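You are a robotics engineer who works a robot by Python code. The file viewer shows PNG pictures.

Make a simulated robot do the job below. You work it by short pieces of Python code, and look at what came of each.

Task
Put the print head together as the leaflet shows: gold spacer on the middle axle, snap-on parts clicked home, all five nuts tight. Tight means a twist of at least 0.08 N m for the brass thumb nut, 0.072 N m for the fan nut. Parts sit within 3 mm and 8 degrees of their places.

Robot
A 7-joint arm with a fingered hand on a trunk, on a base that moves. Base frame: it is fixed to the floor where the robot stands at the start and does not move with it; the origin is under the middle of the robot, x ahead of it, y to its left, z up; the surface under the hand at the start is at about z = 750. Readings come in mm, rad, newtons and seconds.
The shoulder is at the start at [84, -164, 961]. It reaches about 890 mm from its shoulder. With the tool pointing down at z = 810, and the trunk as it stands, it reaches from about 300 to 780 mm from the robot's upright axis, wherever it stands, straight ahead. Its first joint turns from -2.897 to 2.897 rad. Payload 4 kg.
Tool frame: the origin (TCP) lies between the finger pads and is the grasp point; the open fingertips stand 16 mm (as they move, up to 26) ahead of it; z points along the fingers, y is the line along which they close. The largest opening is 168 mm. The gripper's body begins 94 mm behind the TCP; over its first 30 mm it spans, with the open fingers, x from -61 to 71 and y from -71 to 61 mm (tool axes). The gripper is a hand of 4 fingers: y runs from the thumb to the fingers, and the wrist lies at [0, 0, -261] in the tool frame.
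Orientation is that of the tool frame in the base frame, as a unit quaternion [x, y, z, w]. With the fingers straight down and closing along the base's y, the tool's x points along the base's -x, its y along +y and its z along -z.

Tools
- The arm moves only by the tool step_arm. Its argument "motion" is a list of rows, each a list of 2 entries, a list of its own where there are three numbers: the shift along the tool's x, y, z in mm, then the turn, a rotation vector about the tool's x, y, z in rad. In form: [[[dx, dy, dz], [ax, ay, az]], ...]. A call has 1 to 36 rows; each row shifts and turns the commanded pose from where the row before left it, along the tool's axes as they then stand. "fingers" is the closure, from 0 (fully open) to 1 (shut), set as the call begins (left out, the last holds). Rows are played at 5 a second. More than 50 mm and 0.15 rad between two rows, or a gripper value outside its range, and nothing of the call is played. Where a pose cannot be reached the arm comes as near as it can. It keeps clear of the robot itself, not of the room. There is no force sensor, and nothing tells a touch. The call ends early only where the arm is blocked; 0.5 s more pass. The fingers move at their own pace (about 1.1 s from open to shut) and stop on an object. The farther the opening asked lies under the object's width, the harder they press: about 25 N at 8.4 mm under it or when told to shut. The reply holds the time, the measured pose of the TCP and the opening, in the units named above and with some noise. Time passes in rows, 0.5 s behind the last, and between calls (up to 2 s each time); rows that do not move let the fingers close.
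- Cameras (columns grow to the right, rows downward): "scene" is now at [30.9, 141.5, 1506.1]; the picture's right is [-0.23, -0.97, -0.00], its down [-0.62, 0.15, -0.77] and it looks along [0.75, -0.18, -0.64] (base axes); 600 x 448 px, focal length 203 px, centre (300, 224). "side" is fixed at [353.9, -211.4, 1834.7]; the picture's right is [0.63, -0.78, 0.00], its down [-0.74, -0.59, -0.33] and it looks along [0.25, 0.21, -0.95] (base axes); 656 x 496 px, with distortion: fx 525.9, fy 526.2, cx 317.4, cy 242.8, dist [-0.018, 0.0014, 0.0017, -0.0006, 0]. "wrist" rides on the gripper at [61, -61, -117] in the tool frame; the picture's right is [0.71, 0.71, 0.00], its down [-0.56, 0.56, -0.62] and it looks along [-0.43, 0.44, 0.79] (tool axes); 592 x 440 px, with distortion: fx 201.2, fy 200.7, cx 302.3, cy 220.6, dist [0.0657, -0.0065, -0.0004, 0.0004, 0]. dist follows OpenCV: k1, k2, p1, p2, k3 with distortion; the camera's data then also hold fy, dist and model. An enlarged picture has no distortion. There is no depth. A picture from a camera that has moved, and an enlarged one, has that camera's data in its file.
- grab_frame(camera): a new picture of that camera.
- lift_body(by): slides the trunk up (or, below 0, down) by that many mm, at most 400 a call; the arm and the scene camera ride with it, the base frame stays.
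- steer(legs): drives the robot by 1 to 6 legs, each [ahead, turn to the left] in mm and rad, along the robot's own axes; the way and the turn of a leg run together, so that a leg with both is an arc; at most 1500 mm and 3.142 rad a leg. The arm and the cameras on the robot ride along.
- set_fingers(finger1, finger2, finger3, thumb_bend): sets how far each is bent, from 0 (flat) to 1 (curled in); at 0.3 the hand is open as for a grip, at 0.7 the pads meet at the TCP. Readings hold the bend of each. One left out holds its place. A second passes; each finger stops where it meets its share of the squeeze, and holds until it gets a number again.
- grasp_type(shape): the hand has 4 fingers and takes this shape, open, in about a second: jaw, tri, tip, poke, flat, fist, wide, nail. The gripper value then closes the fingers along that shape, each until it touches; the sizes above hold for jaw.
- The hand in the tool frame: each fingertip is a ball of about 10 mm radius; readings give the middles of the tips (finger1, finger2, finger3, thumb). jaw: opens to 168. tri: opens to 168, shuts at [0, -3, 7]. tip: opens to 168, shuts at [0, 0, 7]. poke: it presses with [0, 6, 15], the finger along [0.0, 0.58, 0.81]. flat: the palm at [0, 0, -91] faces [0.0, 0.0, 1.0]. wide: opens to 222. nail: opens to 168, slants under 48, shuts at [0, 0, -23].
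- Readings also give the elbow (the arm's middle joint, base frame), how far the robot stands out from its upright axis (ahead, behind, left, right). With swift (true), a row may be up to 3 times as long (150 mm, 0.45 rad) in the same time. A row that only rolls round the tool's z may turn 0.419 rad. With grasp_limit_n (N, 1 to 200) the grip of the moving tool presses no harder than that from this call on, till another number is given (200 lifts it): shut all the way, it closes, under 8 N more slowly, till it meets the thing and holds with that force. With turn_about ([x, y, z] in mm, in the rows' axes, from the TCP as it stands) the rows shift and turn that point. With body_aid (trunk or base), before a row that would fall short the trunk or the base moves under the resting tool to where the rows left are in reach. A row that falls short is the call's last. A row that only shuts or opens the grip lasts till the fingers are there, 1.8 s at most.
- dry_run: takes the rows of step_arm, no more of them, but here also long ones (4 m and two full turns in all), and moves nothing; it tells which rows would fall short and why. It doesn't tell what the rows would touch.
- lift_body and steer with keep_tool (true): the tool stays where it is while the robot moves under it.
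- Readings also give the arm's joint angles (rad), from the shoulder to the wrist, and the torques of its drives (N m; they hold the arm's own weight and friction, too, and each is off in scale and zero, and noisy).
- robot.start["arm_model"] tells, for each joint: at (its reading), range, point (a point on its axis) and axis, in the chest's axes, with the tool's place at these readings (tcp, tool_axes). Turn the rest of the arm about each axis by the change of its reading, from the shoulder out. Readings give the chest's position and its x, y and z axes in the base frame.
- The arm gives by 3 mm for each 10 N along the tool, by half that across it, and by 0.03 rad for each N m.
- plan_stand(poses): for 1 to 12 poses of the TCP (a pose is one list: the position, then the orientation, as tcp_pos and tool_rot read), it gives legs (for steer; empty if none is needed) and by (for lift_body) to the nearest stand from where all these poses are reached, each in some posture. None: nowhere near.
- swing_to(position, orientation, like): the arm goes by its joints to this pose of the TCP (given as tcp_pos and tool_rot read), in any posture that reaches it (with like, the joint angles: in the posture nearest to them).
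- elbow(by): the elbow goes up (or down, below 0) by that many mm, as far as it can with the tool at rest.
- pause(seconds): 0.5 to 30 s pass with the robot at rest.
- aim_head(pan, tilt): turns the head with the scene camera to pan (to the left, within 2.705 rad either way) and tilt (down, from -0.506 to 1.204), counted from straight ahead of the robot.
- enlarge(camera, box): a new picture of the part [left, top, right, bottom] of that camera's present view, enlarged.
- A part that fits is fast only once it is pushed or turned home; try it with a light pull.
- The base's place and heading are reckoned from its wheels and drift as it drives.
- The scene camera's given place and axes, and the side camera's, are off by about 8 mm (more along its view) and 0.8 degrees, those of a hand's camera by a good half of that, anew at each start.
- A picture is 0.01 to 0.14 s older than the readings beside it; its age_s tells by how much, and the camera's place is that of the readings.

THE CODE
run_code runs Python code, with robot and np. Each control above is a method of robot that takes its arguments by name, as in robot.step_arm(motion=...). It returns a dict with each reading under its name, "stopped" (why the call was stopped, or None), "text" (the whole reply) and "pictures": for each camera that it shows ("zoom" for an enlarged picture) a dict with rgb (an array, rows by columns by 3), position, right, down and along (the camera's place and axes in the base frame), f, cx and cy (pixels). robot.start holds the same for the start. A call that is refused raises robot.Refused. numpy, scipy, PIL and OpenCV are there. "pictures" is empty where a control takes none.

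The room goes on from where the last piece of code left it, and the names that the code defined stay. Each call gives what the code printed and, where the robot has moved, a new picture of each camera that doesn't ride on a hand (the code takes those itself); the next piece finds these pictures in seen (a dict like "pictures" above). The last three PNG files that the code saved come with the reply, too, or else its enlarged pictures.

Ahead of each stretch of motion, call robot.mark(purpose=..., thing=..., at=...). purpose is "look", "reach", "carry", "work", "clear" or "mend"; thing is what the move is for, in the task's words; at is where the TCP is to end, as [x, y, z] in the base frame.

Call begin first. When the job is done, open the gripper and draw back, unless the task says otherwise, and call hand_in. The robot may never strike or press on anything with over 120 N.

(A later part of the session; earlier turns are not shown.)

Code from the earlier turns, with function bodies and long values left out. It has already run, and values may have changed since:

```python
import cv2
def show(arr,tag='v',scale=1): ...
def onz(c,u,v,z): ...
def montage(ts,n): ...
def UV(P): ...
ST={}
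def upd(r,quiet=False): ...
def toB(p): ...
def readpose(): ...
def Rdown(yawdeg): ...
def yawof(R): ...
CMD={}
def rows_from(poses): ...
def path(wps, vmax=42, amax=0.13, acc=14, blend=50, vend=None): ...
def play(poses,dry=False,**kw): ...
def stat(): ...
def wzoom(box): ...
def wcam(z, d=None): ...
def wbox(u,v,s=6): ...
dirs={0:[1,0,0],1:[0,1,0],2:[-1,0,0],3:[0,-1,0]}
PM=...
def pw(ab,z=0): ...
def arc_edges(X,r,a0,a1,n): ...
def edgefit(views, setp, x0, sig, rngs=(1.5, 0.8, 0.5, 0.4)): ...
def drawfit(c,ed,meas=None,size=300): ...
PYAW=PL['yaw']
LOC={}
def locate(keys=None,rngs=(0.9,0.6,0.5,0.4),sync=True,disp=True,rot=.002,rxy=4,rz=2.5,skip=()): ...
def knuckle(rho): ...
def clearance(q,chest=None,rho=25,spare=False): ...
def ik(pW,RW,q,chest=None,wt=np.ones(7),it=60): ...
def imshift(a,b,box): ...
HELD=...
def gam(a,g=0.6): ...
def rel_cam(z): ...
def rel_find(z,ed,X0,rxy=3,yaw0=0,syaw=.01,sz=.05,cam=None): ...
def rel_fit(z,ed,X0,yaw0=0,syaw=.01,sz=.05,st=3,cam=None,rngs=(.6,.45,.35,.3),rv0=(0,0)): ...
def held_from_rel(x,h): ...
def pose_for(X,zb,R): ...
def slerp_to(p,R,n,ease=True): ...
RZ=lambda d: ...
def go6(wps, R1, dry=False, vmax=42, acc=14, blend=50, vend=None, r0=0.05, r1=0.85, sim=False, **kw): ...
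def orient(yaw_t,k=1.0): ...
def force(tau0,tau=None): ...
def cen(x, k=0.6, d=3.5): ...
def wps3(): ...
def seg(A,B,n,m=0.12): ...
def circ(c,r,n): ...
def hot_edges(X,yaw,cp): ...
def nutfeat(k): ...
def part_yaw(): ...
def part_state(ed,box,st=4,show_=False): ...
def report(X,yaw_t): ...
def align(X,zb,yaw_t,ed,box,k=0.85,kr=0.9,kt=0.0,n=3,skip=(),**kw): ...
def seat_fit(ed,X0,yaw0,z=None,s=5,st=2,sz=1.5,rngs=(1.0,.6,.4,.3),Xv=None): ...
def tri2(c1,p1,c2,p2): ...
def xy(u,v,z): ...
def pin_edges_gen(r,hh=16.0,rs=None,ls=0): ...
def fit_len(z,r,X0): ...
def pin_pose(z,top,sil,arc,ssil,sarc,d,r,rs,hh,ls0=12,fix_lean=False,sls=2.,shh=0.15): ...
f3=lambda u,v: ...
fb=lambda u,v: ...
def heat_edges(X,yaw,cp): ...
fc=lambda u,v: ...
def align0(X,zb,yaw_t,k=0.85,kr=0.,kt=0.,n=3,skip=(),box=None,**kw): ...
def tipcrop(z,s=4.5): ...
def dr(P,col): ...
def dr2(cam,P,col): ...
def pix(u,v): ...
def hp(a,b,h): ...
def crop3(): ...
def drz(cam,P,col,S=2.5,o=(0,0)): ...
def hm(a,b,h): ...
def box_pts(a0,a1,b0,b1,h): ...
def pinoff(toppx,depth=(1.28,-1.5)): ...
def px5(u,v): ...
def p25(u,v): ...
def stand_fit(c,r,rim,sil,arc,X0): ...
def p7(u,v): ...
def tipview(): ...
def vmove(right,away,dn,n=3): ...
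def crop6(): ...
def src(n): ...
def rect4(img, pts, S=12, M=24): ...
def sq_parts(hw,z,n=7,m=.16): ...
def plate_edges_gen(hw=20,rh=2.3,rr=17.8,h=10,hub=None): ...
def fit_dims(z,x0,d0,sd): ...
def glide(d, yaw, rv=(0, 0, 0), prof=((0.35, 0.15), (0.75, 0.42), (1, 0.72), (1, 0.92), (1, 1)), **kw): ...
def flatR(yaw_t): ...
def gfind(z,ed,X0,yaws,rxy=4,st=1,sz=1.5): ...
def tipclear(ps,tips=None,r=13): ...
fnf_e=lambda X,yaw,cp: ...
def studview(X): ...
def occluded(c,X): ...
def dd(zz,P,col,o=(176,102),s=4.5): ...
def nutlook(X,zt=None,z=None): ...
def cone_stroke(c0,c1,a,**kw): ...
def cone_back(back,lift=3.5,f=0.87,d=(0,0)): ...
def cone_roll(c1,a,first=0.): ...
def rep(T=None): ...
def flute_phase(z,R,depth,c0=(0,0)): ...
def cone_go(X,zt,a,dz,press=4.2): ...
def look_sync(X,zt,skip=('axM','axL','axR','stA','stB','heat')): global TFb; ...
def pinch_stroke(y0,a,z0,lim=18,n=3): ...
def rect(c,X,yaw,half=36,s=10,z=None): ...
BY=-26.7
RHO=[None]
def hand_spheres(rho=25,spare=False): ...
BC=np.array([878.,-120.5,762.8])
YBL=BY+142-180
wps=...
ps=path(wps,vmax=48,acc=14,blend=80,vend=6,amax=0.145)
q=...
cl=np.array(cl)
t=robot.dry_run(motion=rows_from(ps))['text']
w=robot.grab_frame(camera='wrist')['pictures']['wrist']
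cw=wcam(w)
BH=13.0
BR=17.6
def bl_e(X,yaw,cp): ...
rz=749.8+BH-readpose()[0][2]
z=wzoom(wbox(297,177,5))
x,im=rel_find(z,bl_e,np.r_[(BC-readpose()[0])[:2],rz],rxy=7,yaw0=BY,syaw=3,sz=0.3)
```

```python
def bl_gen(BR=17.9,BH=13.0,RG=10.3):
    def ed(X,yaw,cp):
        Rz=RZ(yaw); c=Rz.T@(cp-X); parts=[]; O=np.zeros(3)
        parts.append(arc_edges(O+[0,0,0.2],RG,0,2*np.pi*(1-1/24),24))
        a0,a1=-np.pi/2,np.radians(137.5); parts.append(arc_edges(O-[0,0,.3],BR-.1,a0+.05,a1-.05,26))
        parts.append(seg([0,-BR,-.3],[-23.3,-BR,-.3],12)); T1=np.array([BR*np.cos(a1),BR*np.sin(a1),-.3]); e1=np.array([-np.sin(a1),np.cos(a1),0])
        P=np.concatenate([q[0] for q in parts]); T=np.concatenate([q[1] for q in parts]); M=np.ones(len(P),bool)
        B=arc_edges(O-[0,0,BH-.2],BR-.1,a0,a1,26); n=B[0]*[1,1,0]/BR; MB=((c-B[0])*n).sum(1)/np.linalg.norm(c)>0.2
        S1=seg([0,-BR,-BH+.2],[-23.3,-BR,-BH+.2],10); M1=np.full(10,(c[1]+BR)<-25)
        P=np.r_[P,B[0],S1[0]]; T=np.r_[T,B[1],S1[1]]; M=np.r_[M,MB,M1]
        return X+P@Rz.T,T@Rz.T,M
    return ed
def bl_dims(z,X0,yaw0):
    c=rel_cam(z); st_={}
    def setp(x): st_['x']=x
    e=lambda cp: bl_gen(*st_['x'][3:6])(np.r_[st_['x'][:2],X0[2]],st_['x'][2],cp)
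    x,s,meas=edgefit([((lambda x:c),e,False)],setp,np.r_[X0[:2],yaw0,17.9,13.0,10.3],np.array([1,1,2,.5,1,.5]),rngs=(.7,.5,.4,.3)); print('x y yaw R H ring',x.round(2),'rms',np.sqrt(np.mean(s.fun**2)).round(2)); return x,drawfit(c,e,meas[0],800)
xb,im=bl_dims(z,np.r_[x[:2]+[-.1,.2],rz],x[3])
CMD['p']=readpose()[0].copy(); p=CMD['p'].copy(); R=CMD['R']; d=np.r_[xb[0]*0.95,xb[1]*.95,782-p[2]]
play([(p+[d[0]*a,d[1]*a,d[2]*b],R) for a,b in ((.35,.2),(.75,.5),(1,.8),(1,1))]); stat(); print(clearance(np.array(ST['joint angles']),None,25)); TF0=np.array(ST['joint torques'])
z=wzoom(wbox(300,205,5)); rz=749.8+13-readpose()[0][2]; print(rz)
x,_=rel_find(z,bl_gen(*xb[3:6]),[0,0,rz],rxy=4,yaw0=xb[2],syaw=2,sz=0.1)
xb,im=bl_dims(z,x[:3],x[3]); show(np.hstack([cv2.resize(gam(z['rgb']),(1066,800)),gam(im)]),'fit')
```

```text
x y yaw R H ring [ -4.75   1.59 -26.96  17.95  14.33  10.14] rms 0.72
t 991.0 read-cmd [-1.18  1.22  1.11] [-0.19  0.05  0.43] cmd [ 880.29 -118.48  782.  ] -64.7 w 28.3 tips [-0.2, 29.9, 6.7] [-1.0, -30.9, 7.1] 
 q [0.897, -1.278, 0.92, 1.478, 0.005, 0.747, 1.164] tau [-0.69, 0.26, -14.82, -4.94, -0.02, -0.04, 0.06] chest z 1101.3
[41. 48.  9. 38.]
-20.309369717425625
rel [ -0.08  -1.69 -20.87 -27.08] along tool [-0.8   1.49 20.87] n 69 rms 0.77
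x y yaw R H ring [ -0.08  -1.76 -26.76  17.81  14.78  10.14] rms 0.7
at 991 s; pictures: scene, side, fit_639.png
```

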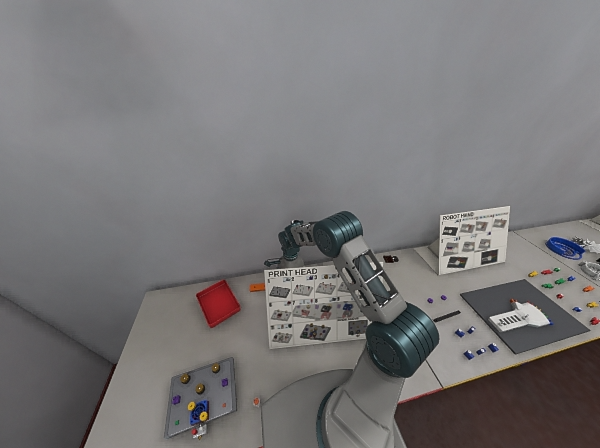

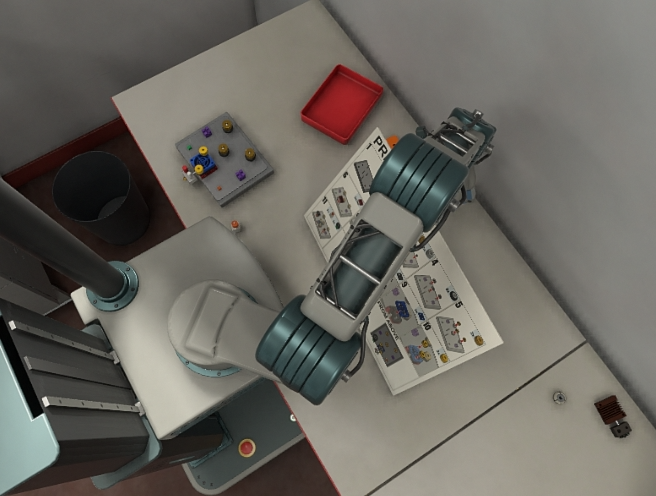

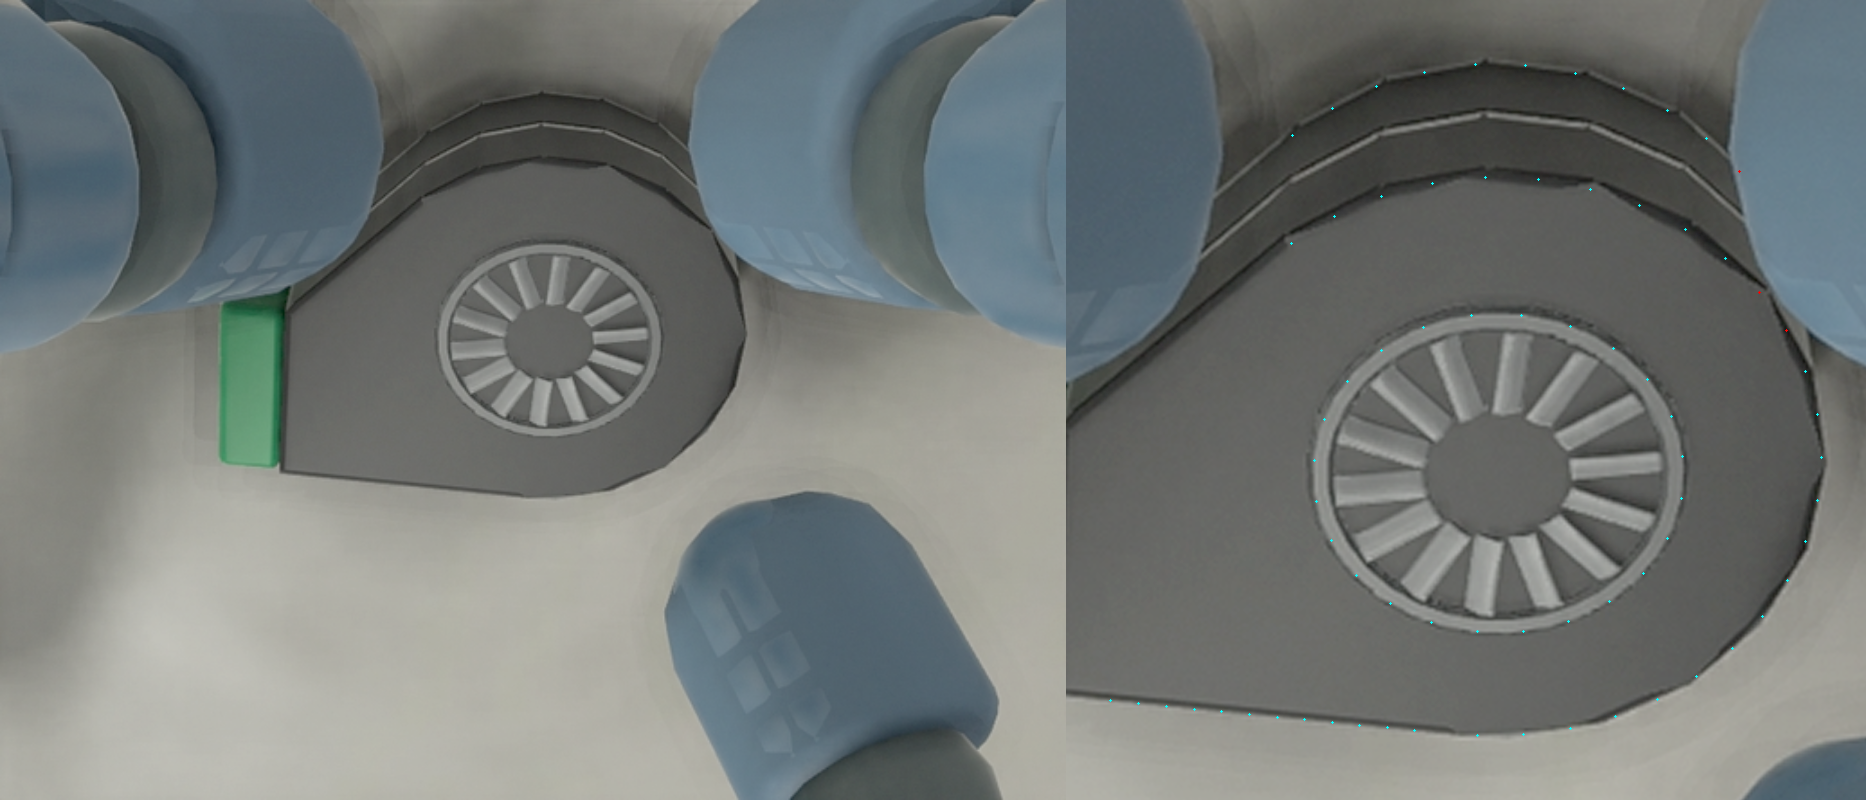

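```python
BH=14.6; bl_e=bl_gen(17.55,BH,10.0)
p=CMD['p'].copy(); R=CMD['R']; d=np.r_[0.35,-0.5,767.6-readpose()[0][2]]
play([(p+[d[0]*a,d[1]*a,d[2]*b],R) for a,b in ((.5,.35),(1,.72),(1,.92),(1,1))]); stat(); print(force(TF0).round(2),readpose()[0],clearance(np.array(ST['joint angles']),None,25),ST['fingertips'])
z=wzoom(wbox(300,220,5)); rz=749.8+BH-readpose()[0][2]; print(rz)
x,im=rel_find(z,bl_e,[0,0,rz],rxy=3,yaw0=-26.8,syaw=2,sz=1.5); w=robot.grab_frame(camera='wrist')['pictures']['wrist']; show(montage([gam(w['rgb']),gam(z['rgb']),gam(im)],3))
```

```text
t 992.0 read-cmd [-1.43 -0.07  2.02] [-0.08  0.08  0.43] cmd [ 880.64 -118.98  766.49] -64.7 w 28.3 tips [-0.2, 29.9, 6.7] [-1.0, -30.9, 7.1] 
 q [0.89, -1.265, 0.956, 1.471, 0.005, 0.716, 1.161] tau [-0.67, 0.08, -15.19, -4.75, 0.03, -0.06, 0.04] chest z 1101.3
[ 0.14  0.11 -0.36 -0.02] [ 879.21 -119.04  768.51] [33. 48.  4. 37.] [[31.1, 0.8, 6.6], [-0.2, 29.9, 6.7], [-96.8, -0.2, 5.6], [-1.0, -30.9, 7.1]]
-4.107682707248955
rel [  0.16   0.84  -3.6  -26.59] along tool [ 0.5 -0.7  3.6] n 72 rms 0.86
at 992 s; pictures: scene, side, v_640.png
```

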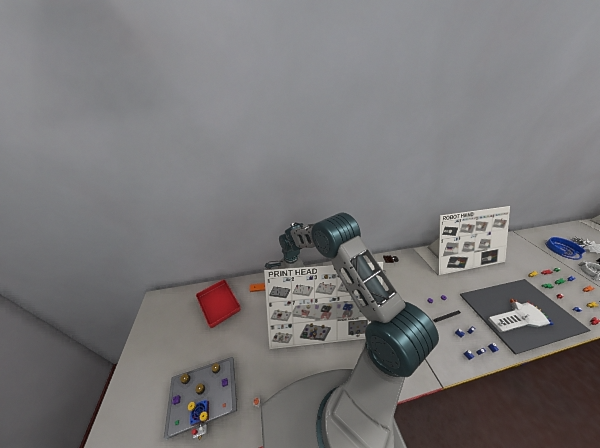

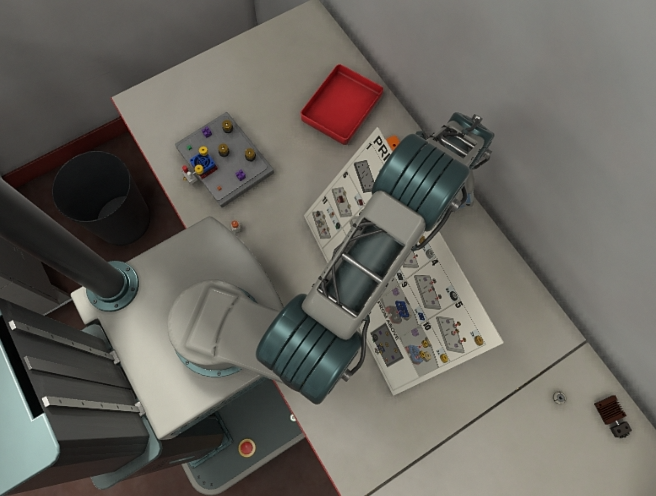

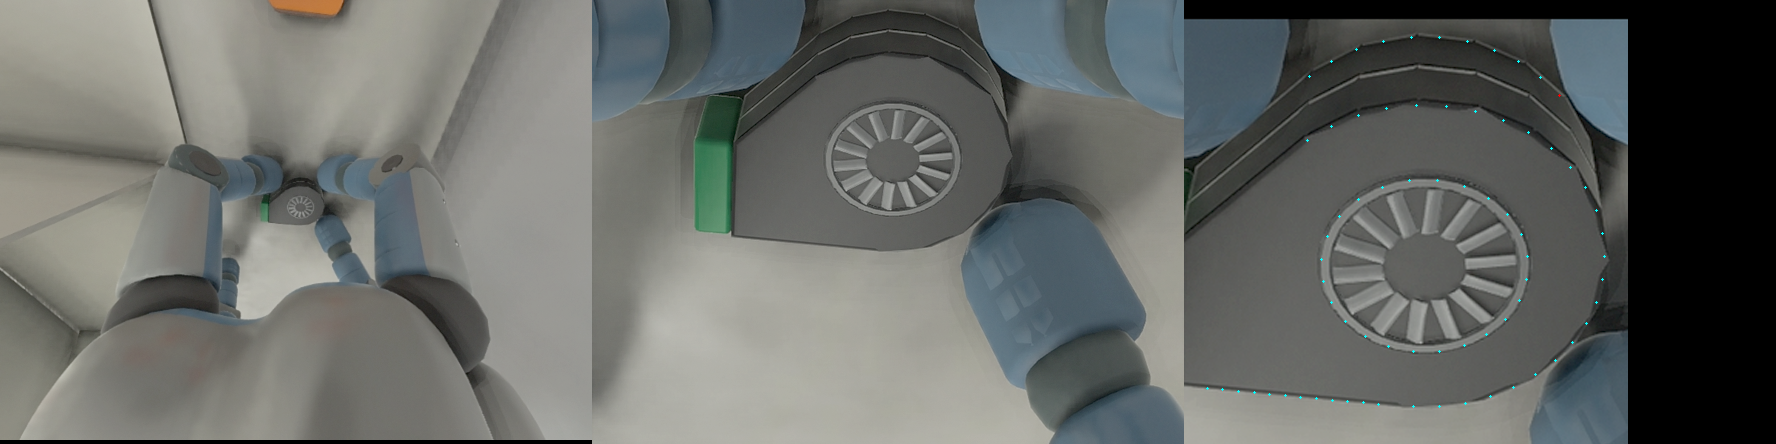

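```python
p=CMD['p']+[0.1,0.6,-0.8]
play(slerp_to(p,CMD['R'],2),grasp_limit_n=12); print(force(TF0).round(2),ST['fingertips'])
upd(robot.set_fingers(finger2=0.68,thumb_bend=0.68)); print(force(TF0).round(2),ST['fingertips'],ST['bend'],ST['grip_width'])
za=wzoom(wbox(300,215,5)); x,im=rel_find(za,bl_e,[0,0,-2.8],rxy=2.5,yaw0=-26.6,syaw=4,sz=1.5); show(montage([gam(za['rgb']),gam(im)],2))
```

```text
[ 0.53 -0.01 -0.76 -0.02] [[31.1, 0.8, 6.6], [-0.2, 29.9, 6.7], [-96.8, -0.2, 5.6], [-1.0, -30.9, 7.1]]
[-0.86  2.04  5.91 -0.02] [[31.1, 0.8, 6.6], [-0.4, 29.2, 10.4], [-96.8, -0.2, 5.6], [-0.4, -22.0, 9.7]] [0.6, 0.6, 0.27, 0.67] 22.6
rel [  0.64  -1.37  -5.44 -26.15] along tool [-0.    1.51  5.44] n 63 rms 0.83
at 994 s; pictures: scene, side, v_641.png
```

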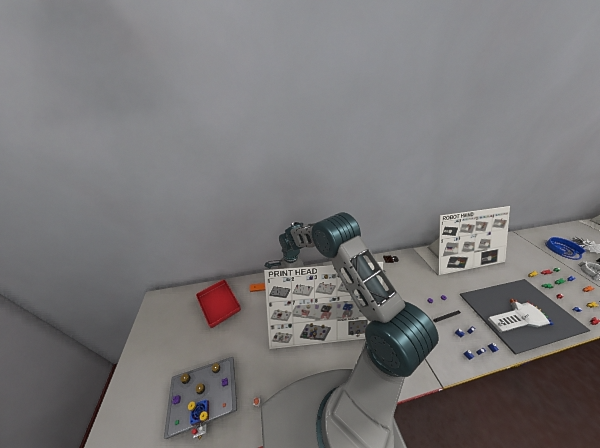

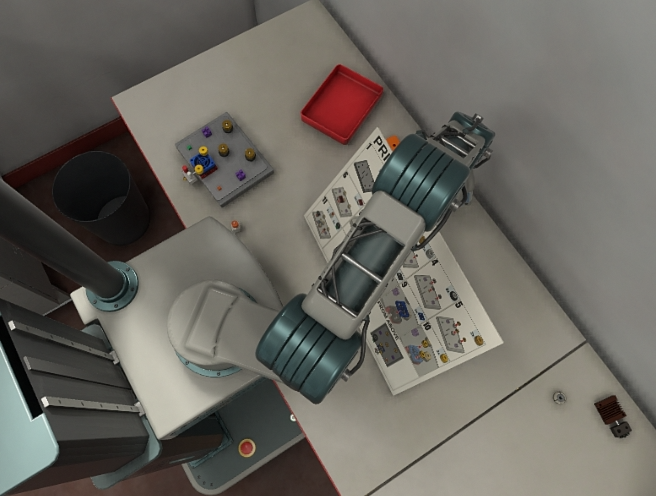

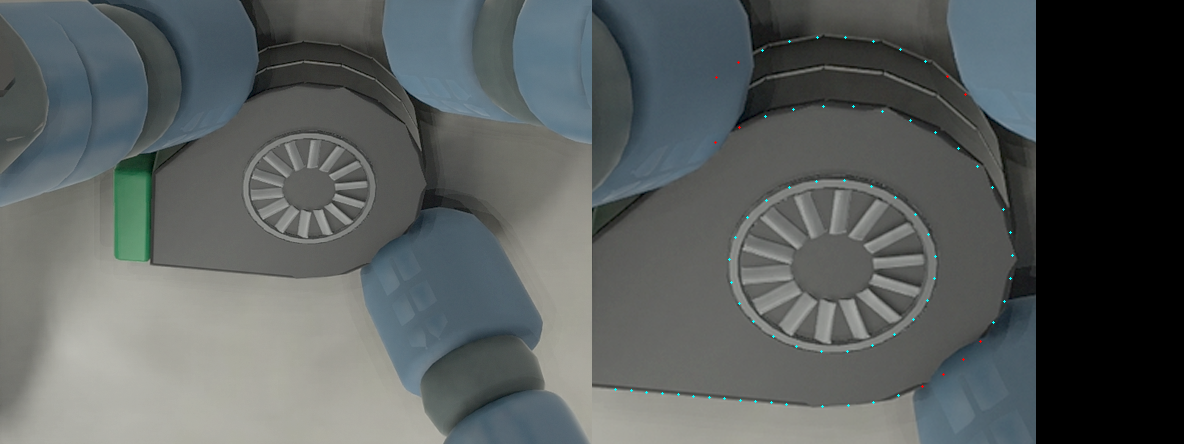

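```python
p,R=CMD['p'].copy(),CMD['R'].copy()
play([(p+[0,0,1.4],R),(p+[0,0,2.7],R),(p+[0,0,2.7],R),(p+[0,0,2.7],R)]); print(force(TF0).round(2),ST['fingertips'],ST['bend'],ST['grip_width'],readpose()[0])
za=wzoom(wbox(300,215,5)); x,im=rel_find(za,bl_e,[0,0,-5.4],rxy=2.5,yaw0=-26.2,syaw=4,sz=1.5); show(montage([gam(za['rgb']),gam(im)],2))
```

```text
[ 0.19  1.1   2.09 -0.04] [[31.1, 0.8, 6.6], [0.0, 35.8, 11.8], [-96.8, -0.2, 5.6], [0.2, -13.0, 5.7]] [0.6, 0.56, 0.27, 0.68] 18.4 [ 880.61 -118.45  772.31]
rel [  1.16   0.54  -6.4  -26.03] along tool [1.28 0.01 6.4 ] n 27 rms 1.28
at 995 s; pictures: scene, side, v_642.png
```

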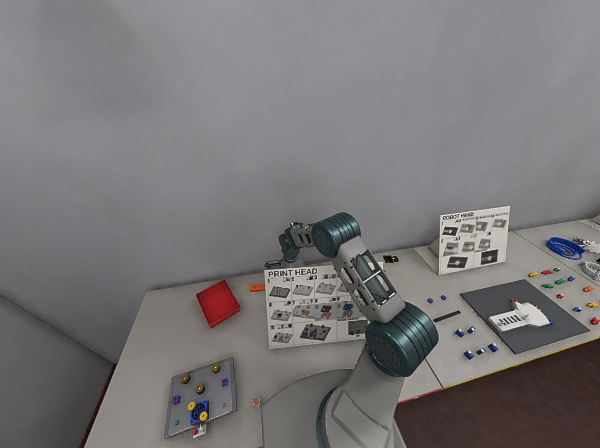

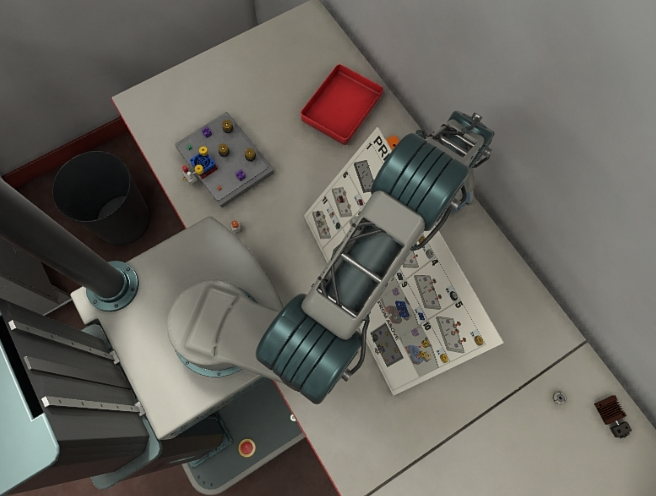

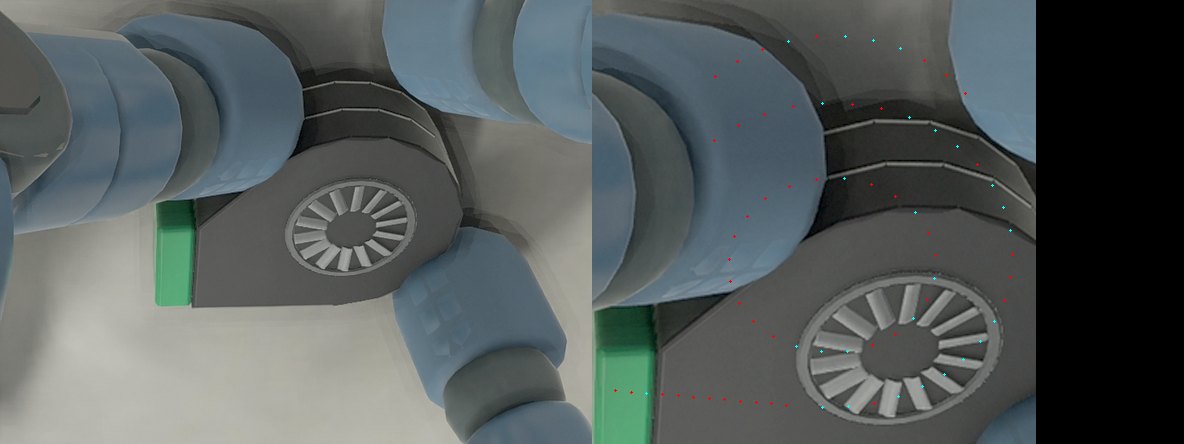

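```python
robot.mark(purpose='mend',thing='blower',at=list(toB(readpose()[0])))
upd(robot.set_fingers(finger2=0.585,thumb_bend=0.605)); print(force(TF0).round(2),ST['fingertips'],ST['bend'],ST['grip_width'],readpose()[0])
za=wzoom(wbox(300,215,4)); rz=749.8+BH-readpose()[0][2]
x,im=rel_find(za,bl_e,np.r_[(CMD['R']@np.array([0,6.,0]))[:2],rz],rxy=8,yaw0=-26.2,syaw=6,sz=1.0); show(montage([gam(za['rgb']),gam(im)],2))
```

```text
[ 0.59  0.   -0.37 -0.02] [[31.1, 0.8, 6.6], [0.2, 37.8, 8.8], [-96.8, -0.2, 5.6], [0.2, -29.9, 7.5]] [0.6, 0.56, 0.27, 0.6] 27.8 [ 880.51 -119.55  770.61]
rel [  3.46  -8.27  -6.11 -28.05] along tool [-0.4   8.95  6.11] n 64 rms 0.64
at 996 s; pictures: scene, side, v_643.png
```

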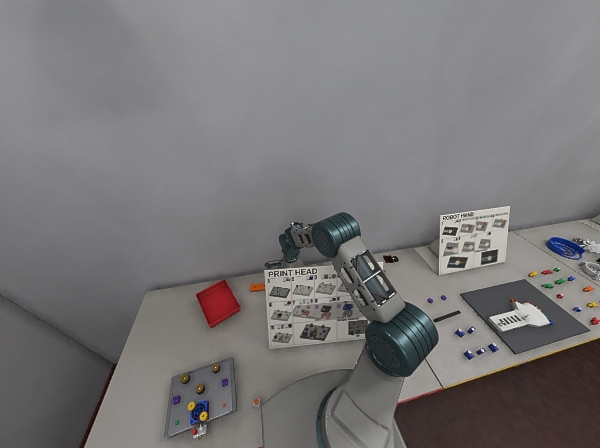

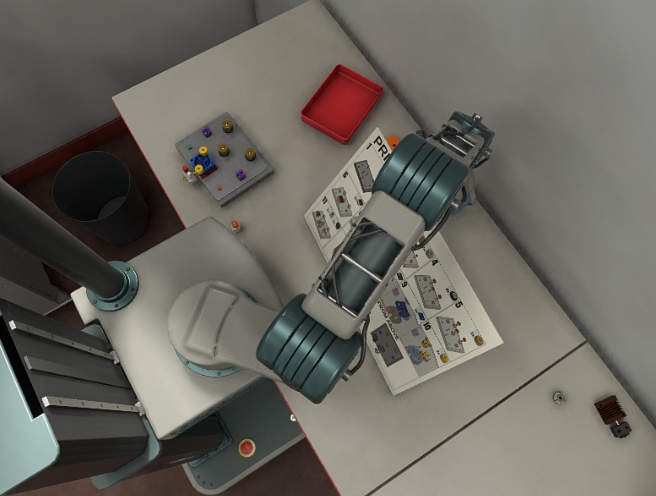

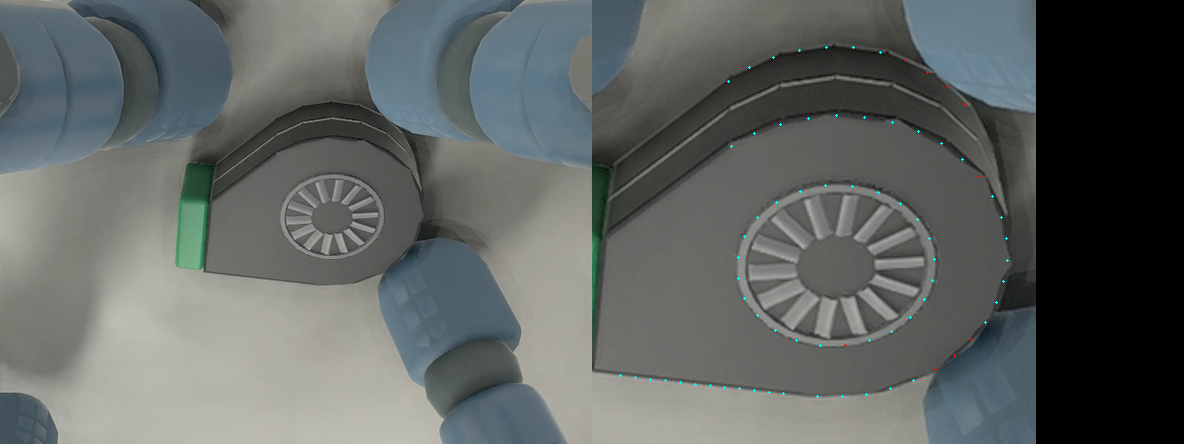

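```python
robot.mark(purpose='reach',thing='blower',at=list(toB(readpose()[0]+[3.4,-8,-2.5])))
p,R=CMD['p'].copy(),CMD['R'].copy(); d=np.r_[x[:2]-0.6*(R@np.array([0,1.,0]))[:2],-2.5]
play([(p+[d[0]*a,d[1]*a,d[2]*b],R) for a,b in ((.3,.1),(.7,.45),(.95,.85),(1,1))],grasp_limit_n=25); print(force(TF0).round(2),ST['fingertips'],ST['bend'],readpose()[0])
upd(robot.set_fingers(finger2=0.631,thumb_bend=0.631)); print(force(TF0).round(2),ST['fingertips'],ST['bend'],ST['grip_width'],readpose()[0])
za=wzoom(wbox(300,215,5)); x,im=rel_find(za,bl_e,[0,0,-3.6],rxy=4,yaw0=-28,syaw=4,sz=1.5); x6,im=rel_fit(za,bl_e,x[:3],yaw0=x[3],syaw=3,sz=1.5,st=4); show(montage([gam(za['rgb']),gam(im)],2))
```

```text
[ 0.67  0.43 -0.54 -0.04] [[31.1, 0.8, 6.6], [-0.4, 34.9, 6.8], [-96.8, -0.2, 5.6], [0.2, -29.9, 7.5]] [0.6, 0.58, 0.27, 0.6] [ 883.22 -126.94  767.  ]
[ 0.36  0.18  0.45 -0.02] [[31.1, 0.8, 6.6], [0.1, 24.5, 8.3], [-96.8, -0.2, 5.6], [0.0, -25.0, 6.6]] [0.6, 0.62, 0.27, 0.63] 24.5 [ 883.22 -127.04  767.2 ]
rel [ -0.29   1.35  -3.57 -27.57] along tool [ 0.31 -1.35  3.57] n 63 rms 0.75
rel [ -0.28   1.37  -3.51 -27.57   0.16   0.01] n 63 rms 0.74
at 999 s; pictures: scene, side, v_644.png
```

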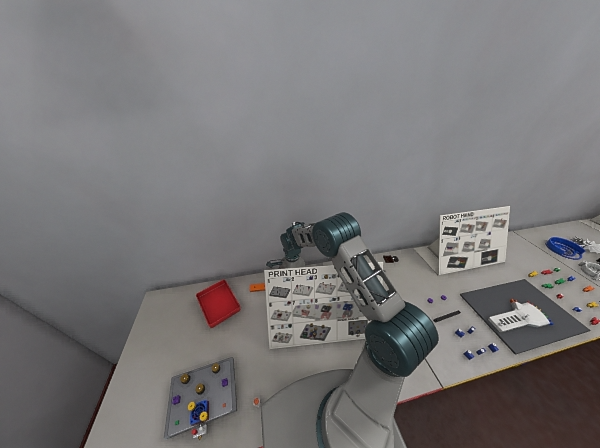

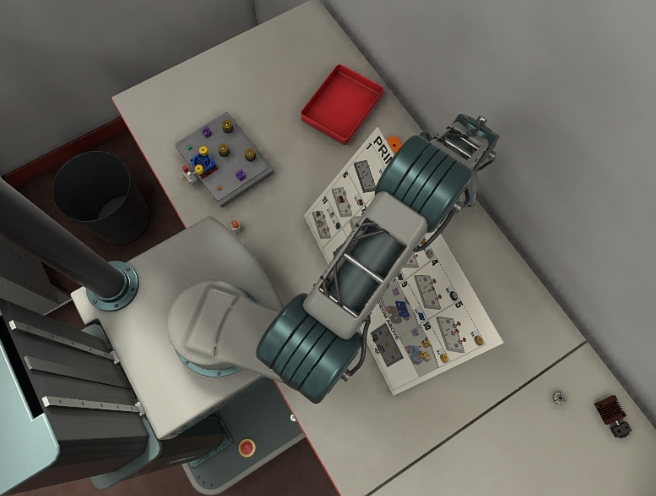

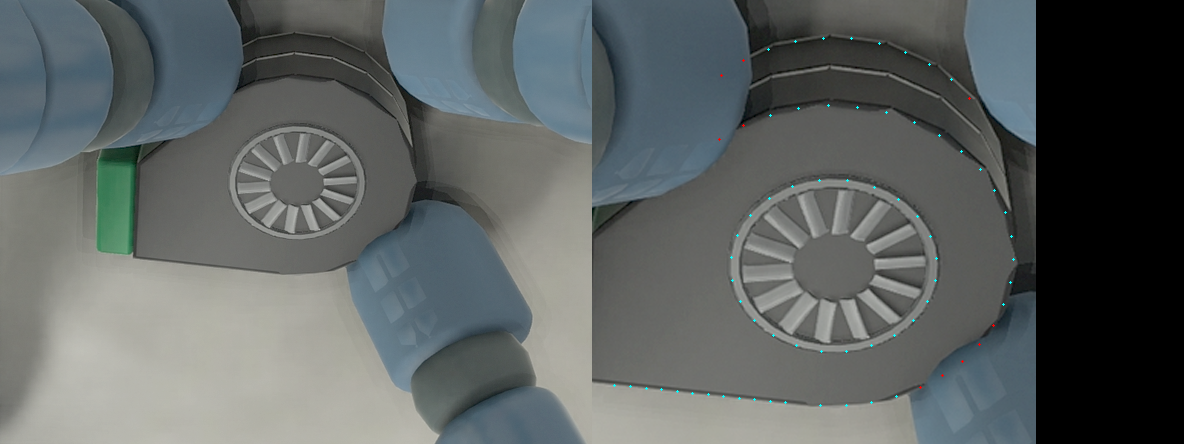

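```python
upd(robot.set_fingers(finger2=0.641,thumb_bend=0.641)); print(force(TF0).round(2),ST['fingertips'],ST['bend'],ST['grip_width'],readpose()[0])
za=wzoom(wbox(300,215,5)); x6,im=rel_fit(za,bl_e,x[:3],yaw0=x[3],syaw=3,sz=1.5,st=4,rngs=(1.5,1.,.6,.4,.3))
if abs(x6[4])<4 and abs(x6[5])<4 and np.hypot(*x6[:2])<3.5:
    robot.mark(purpose='carry',thing='blower',at=list(toB(pw(PM['pegG'],18))))
    p,R=CMD['p'].copy(),CMD['R'].copy(); play([(p+[0,0,d_],R) for d_ in (1,2.5,5,8)]); print(force(TF0).round(2),ST['fingertips'],ST['bend'],ST['grip_width'])
    zb=wzoom(wbox(300,215,5)); x6,im=rel_fit(zb,bl_e,x6[:3],yaw0=x6[3],syaw=3,sz=1.5,st=4,rngs=(1.5,1.,.6,.4,.3),rv0=tuple(x6[4:6])); show(montage([gam(za['rgb']),gam(zb['rgb']),gam(im)],3))
else: show(montage([gam(za['rgb']),gam(im)],2))
```

```text
[ 0.34  0.73  1.23 -0.04] [[31.1, 0.8, 6.6], [-0.4, 27.8, 8.1], [-96.8, -0.2, 5.6], [-0.2, -21.0, 5.8]] [0.6, 0.61, 0.27, 0.64] 22.1 [ 883.42 -127.34  768.8 ]
rel [  1.28  -0.24  -5.01 -22.73 -12.09   0.8 ] n 43 rms 0.92
at 1000 s; pictures: scene, side, v_645.png
```

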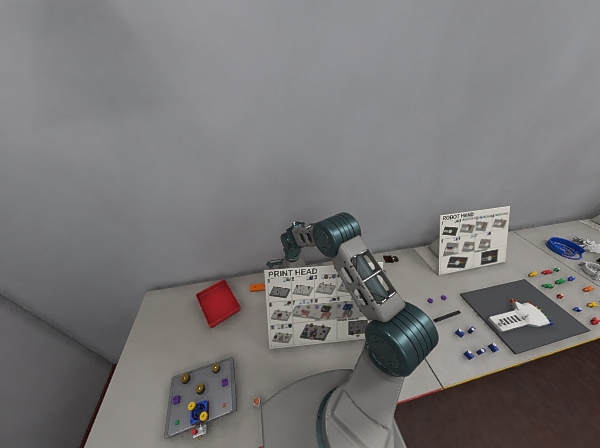

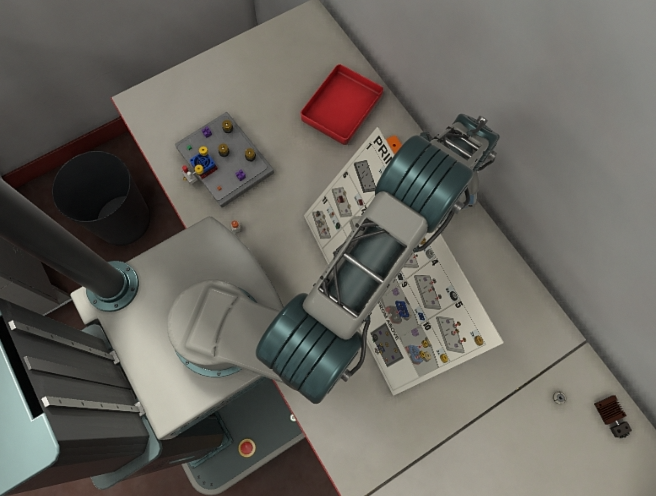

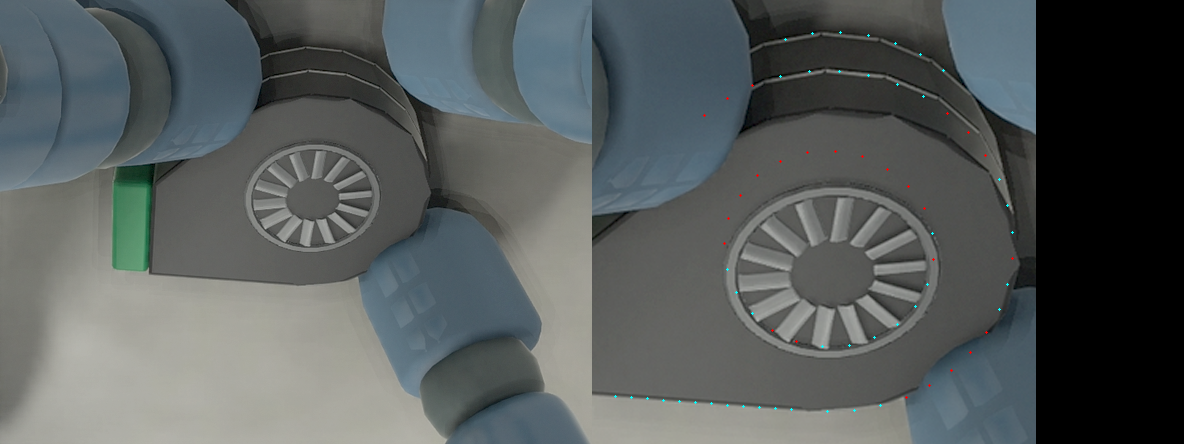

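```python
x,im=rel_find(za,bl_e,[0,0,-3.6],rxy=5,yaw0=-28,syaw=4,sz=1.5); x6,im=rel_fit(za,bl_e,x[:3],yaw0=x[3],syaw=3,sz=1.5,st=6,rngs=(1.0,.7,.5,.4,.3)); print(CMD['R'].T@x6[:3]); show(cv2.resize(gam(im),None,fx=2,fy=2),'fit')
```

```text
rel [  0.71  -3.26  -5.62 -25.23] along tool [-0.75  3.25  5.62] n 57 rms 1.27
rel [  1.17  -1.48  -2.66 -27.22   3.41   1.18] n 61 rms 0.77
[0.43 1.84 2.66]
at 1000 s; pictures: fit_646.png
```

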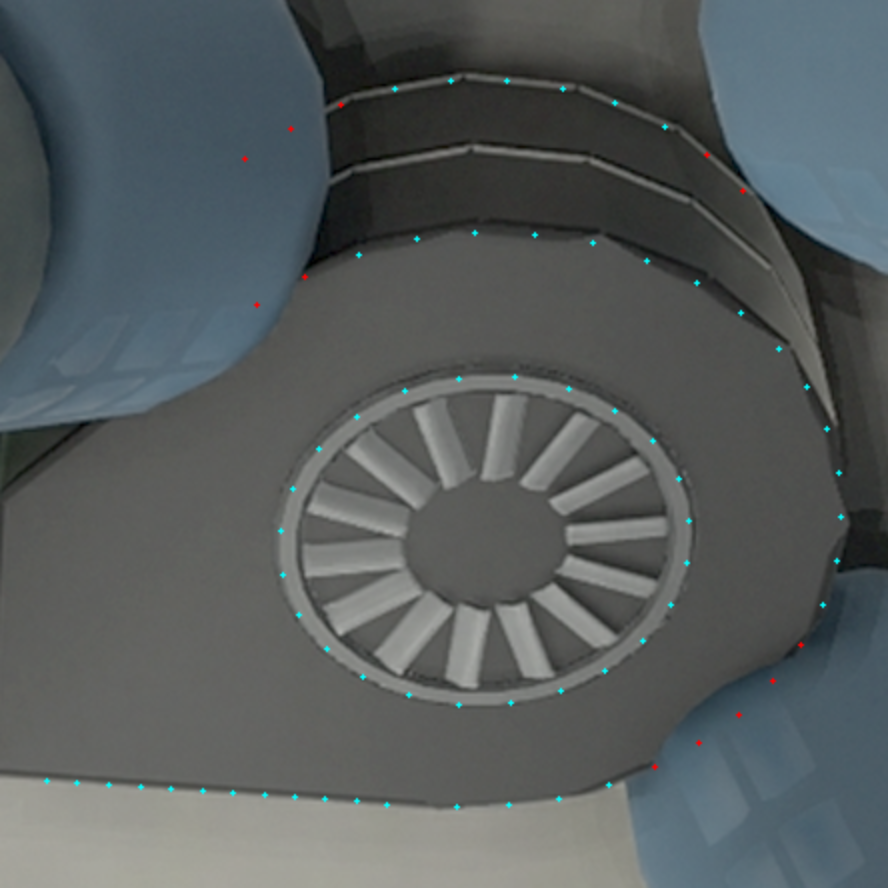

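```python
robot.mark(purpose='carry',thing='blower',at=list(toB(pw(PM['pegG'],18))))
p,R=CMD['p'].copy(),CMD['R'].copy(); play([(p+[0,0,d_],R) for d_ in (1,2.5,5,8)]); print(force(TF0).round(2),ST['fingertips'],ST['bend'],ST['grip_width'])
zb=wzoom(wbox(300,215,5)); print(imshift(za,zb,(255,145,385,255)))
x6,im=rel_fit(zb,bl_e,x6[:3],yaw0=x6[3],syaw=3,sz=1.5,st=4,rngs=(1.0,.7,.5,.4,.3),rv0=tuple(x6[4:6])); show(montage([gam(za['rgb']),gam(zb['rgb']),gam(im)],3))
```

```text
[ 0.65  0.12 -1.48 -0.07] [[31.1, 0.8, 6.6], [-0.2, 27.8, 9.0], [-96.8, -0.2, 5.6], [-0.2, -21.0, 5.8]] [0.6, 0.61, 0.27, 0.63] 22.1
(array([2.7 , 2.21], dtype=float32), 0.9223211407661438)
rel [  1.62  -1.41  -1.73 -27.27   5.42   1.29] n 58 rms 0.65
at 1001 s; pictures: scene, side, v_647.png
```

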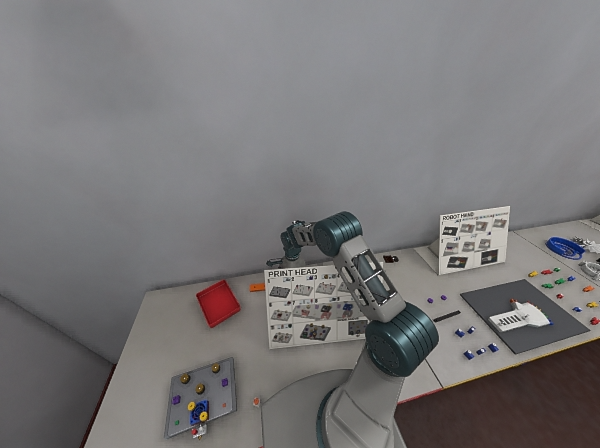

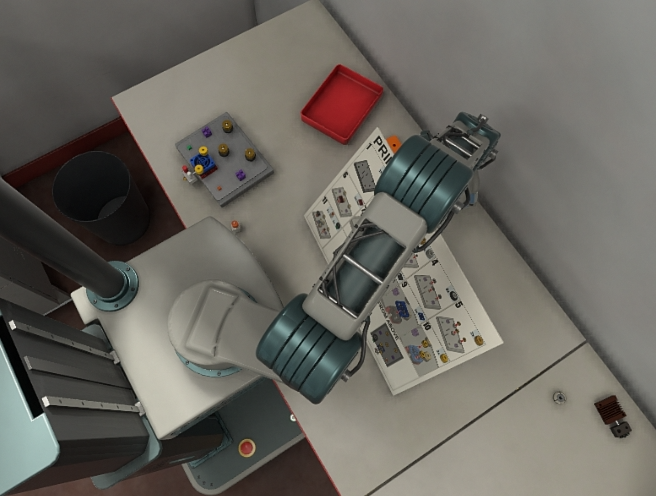

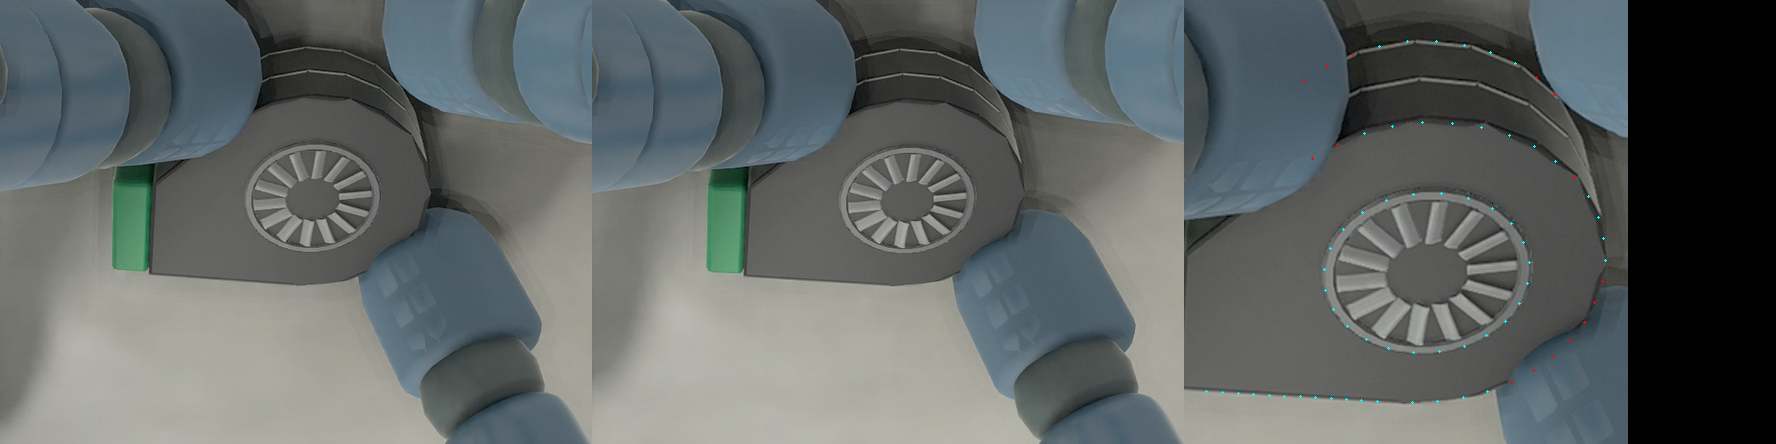

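```python
x6,im=rel_fit(zb,bl_e,np.r_[1.3,-2.3,-3.2],yaw0=x6[3],syaw=3,sz=0.3,st=4,rngs=(1.0,.7,.5,.4,.3),rv0=(4.5,1.2)); held_from_rel(x6,BH); HELD['sz']=0.2; print(HELD)
XG=pw(PM['pegG'],0); RG_=orient(PYAW); pe=pose_for(XG,XG[2],RG_); print(yawof(RG_),np.degrees(RG_[:2,2]),pe)
def plate_clear(p,R,tips=None):
    tips=np.array(tips or ST['fingertips']); out=[]
    for i,t_ in enumerate(tips):
        e=np.array(dirs[i],float); rho=t_[:2]@e[:2]; b,k,t=knuckle(rho); t=np.array([rho+3,t_[2]+0.5])
        if rho>90: k=np.array([84,-45.])
        P=np.array([p+R@(e*q[0]+[0,0,q[1]]) for q in [t+(k-t)*s_ for s_ in np.linspace(0,1,12)]]); Q=(P-pw((0,0),0))@RZ(PYAW); d={}
        for nm,c,r,h in (('nutA',(-39,16),9,40),('nutB',(-71,-16),9,40),('nutM',(0,0),12,31),('nutL',(40,45),12,31),('nutR',(40,-45),12,31),('red',(-93.7,8.5),4.5,34),('white',(-93.7,-8.5),3.5,34),('nozzle',(-105,0),4,10)):
            d[nm]=np.hypot(np.maximum(np.linalg.norm(Q[:,:2]-c,axis=1)-r,0),np.maximum(Q[:,2]-h,0)).min()-12
        for nm,c,hw,h in (('stack',(-55,0),(20.5,20.5),30),('block',(-92.3,0),(9,16.3),12),('clipL',(-3,68),(8,8),16),('clipR',(-3,-68),(8,8),16)):
            d[nm]=np.linalg.norm(np.c_[np.maximum(np.abs(Q[:,:2]-c)-hw,0),np.maximum(Q[:,2]-h,0)],axis=1).min()-12
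        nm=min(d,key=d.get); print('finger',i+1,'tip',Q[0].round(1),'bottom',round(Q[0,2]-10,1),'nearest',nm,round(d[nm],1))
plate_clear(pe,RG_)
```

```text
rel [  1.61  -1.45  -1.8  -27.23   5.39   1.29] n 58 rms 0.66
{'t': array([-0.45, -0.25, 10.7 ]), 'yaw': 0, 'top': array([0.83, 2.  , 1.8 ]), 'axis': array([-0.02,  0.09, -1.  ]), 'h': 14.6, 'xdir': array([0.61, 0.79, 0.06]), 'sz': 0.2}
-51.49891202497092 [ 2.48 -4.95] [634.25 388.63 790.03]
finger 1 tip [-36.   89.2   8.5] bottom -1.5 nearest clipL 16.3
finger 2 tip [-32.2  43.4   9.7] bottom -0.3 nearest nutA 5.2
finger 3 tip [-117.6  -16.9   12.1] bottom 2.1 nearest block 4.3
finger 4 tip [-75.8  76.7   7.7] bottom -2.3 nearest stack 44.2
at 1001 s; pictures: none, as the robot has not moved
```

```python
CMD['p']=readpose()[0].copy(); tp=pose_for(XG,XG[2]+44,RG_)+[2.0,0,0.5]
wps=[np.r_[CMD['p'][:2],830],xy(873,186,1045),xy(862,405,1058),xy(760,490,1005),xy(560,570,925),np.r_[tp[:2],880],tp]
ps=go6(wps,RG_,dry=True,vmax=44,acc=10,blend=80,vend=5,r0=0.6,r1=0.92); print(len(ps))
q=np.array(ST['joint angles']); cl=[]
for p_,R_ in ps:
    q,e=ik(p_,R_,q); cl.append(np.r_[clearance(q,None,25),e])
cl=np.array(cl); print(cl.T[2:4].round(0))
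t=robot.dry_run(motion=rows_from(ps[:36]))['text']
assert t.startswith('every') and cl[4:,:4].min()>=22 and len(ps)<=36
play(ps); stat(); print(ST['fingertips']); TF0=np.array(ST['joint torques'])
zc=wzoom(wbox(300,215,5)); print(imshift(zb,zc,(255,145,385,255)))
SK=('axM','axL','axR','stA','stB','heat','pegG'); LOC['bias']=np.array([-2.,0.,1.0]); locate(sync=False,disp=True,rxy=6,skip=SK)
BBX=wbox(300,215,5); z,im,x=part_state(bl_e,BBX); print(x); report(XG,PYAW)
w=robot.grab_frame(camera='wrist')['pictures']['wrist']; show(montage([gam(w['rgb']),gam(z['rgb']),gam(im)],3))
```

```text
sim: end q [ 0.11 -1.81  0.88  1.34  0.11  0.99  2.19] err 0.0 min clearance (arm-leaf, arm-wall, hand-leaf, hand-wall) [46. 41. 16. 31.] at end [288. 411. 258. 428.]
every row is in reach
fingertips at the last pose, as now bent (base frame): [[659.0, 411.0, 828.0], [652.0, 369.0, 830.0], [559.0, 331.0, 833.0], [621.0, 408.0, 828.0]]
27
[[ 16.  24.  36.  52.  70.  60.  50.  42.  41.  37.  32.  27.  43.  71.  97. 121. 143. 165. 187. 209. 230. 249. 262. 266. 263. 259. 258.]
 [ 31.  31.  31.  32.  32.  32.  32.  34.  36.  38.  40.  48.  66.  92. 123. 157. 191. 227. 263. 299. 336. 373. 404. 424. 428. 428. 428.]]
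t 1006.4 read-cmd [-1.71 -0.45 -0.08] [-0.37  0.13  0.33] cmd [636.25 388.63 834.53] -51.5 w 22.1 tips [-0.2, 27.8, 9.0] [-0.8, -21.0, 4.7] 
 q [0.161, -1.866, 0.915, 1.286, 0.113, 1.021, 2.171] tau [0.28, -0.4, -16.16, -4.88, 0.05, 0.03, 0.05] chest z 1102.3
[[31.1, 0.8, 6.6], [-0.2, 27.8, 9.0], [-96.8, -0.2, 5.6], [-0.8, -21.0, 4.7]]
(array([ 1.73, -0.82], dtype=float32), 0.9652388691902161)
sight [632.23 386.91 834.74] yaw -51.16 tilt [ 2.39 -5.24] | -cmd [-4.02 -1.72  0.22] 0.34 | -read [-2.31 -1.26  0.3 ] 
   fix [-2.64  0.25  2.37 -0.05 -0.08 -0.1 ] sd [0.8  0.5  0.56] {'pegO': 21, 'clipR': 29, 'nutM': 14} rms 1.18
[  2.22  -1.3   -1.84 -13.97  -0.25   0.24]
off [-1.86 -1.96 44.51] yaw 0.41 lean [0.4 0.6] rms 1.18 F [0. 0. 0. 0.] in hand [0.97 2.21 2.04]
at 1006 s; pictures: scene, side, loc_648.png, v_649.png
```

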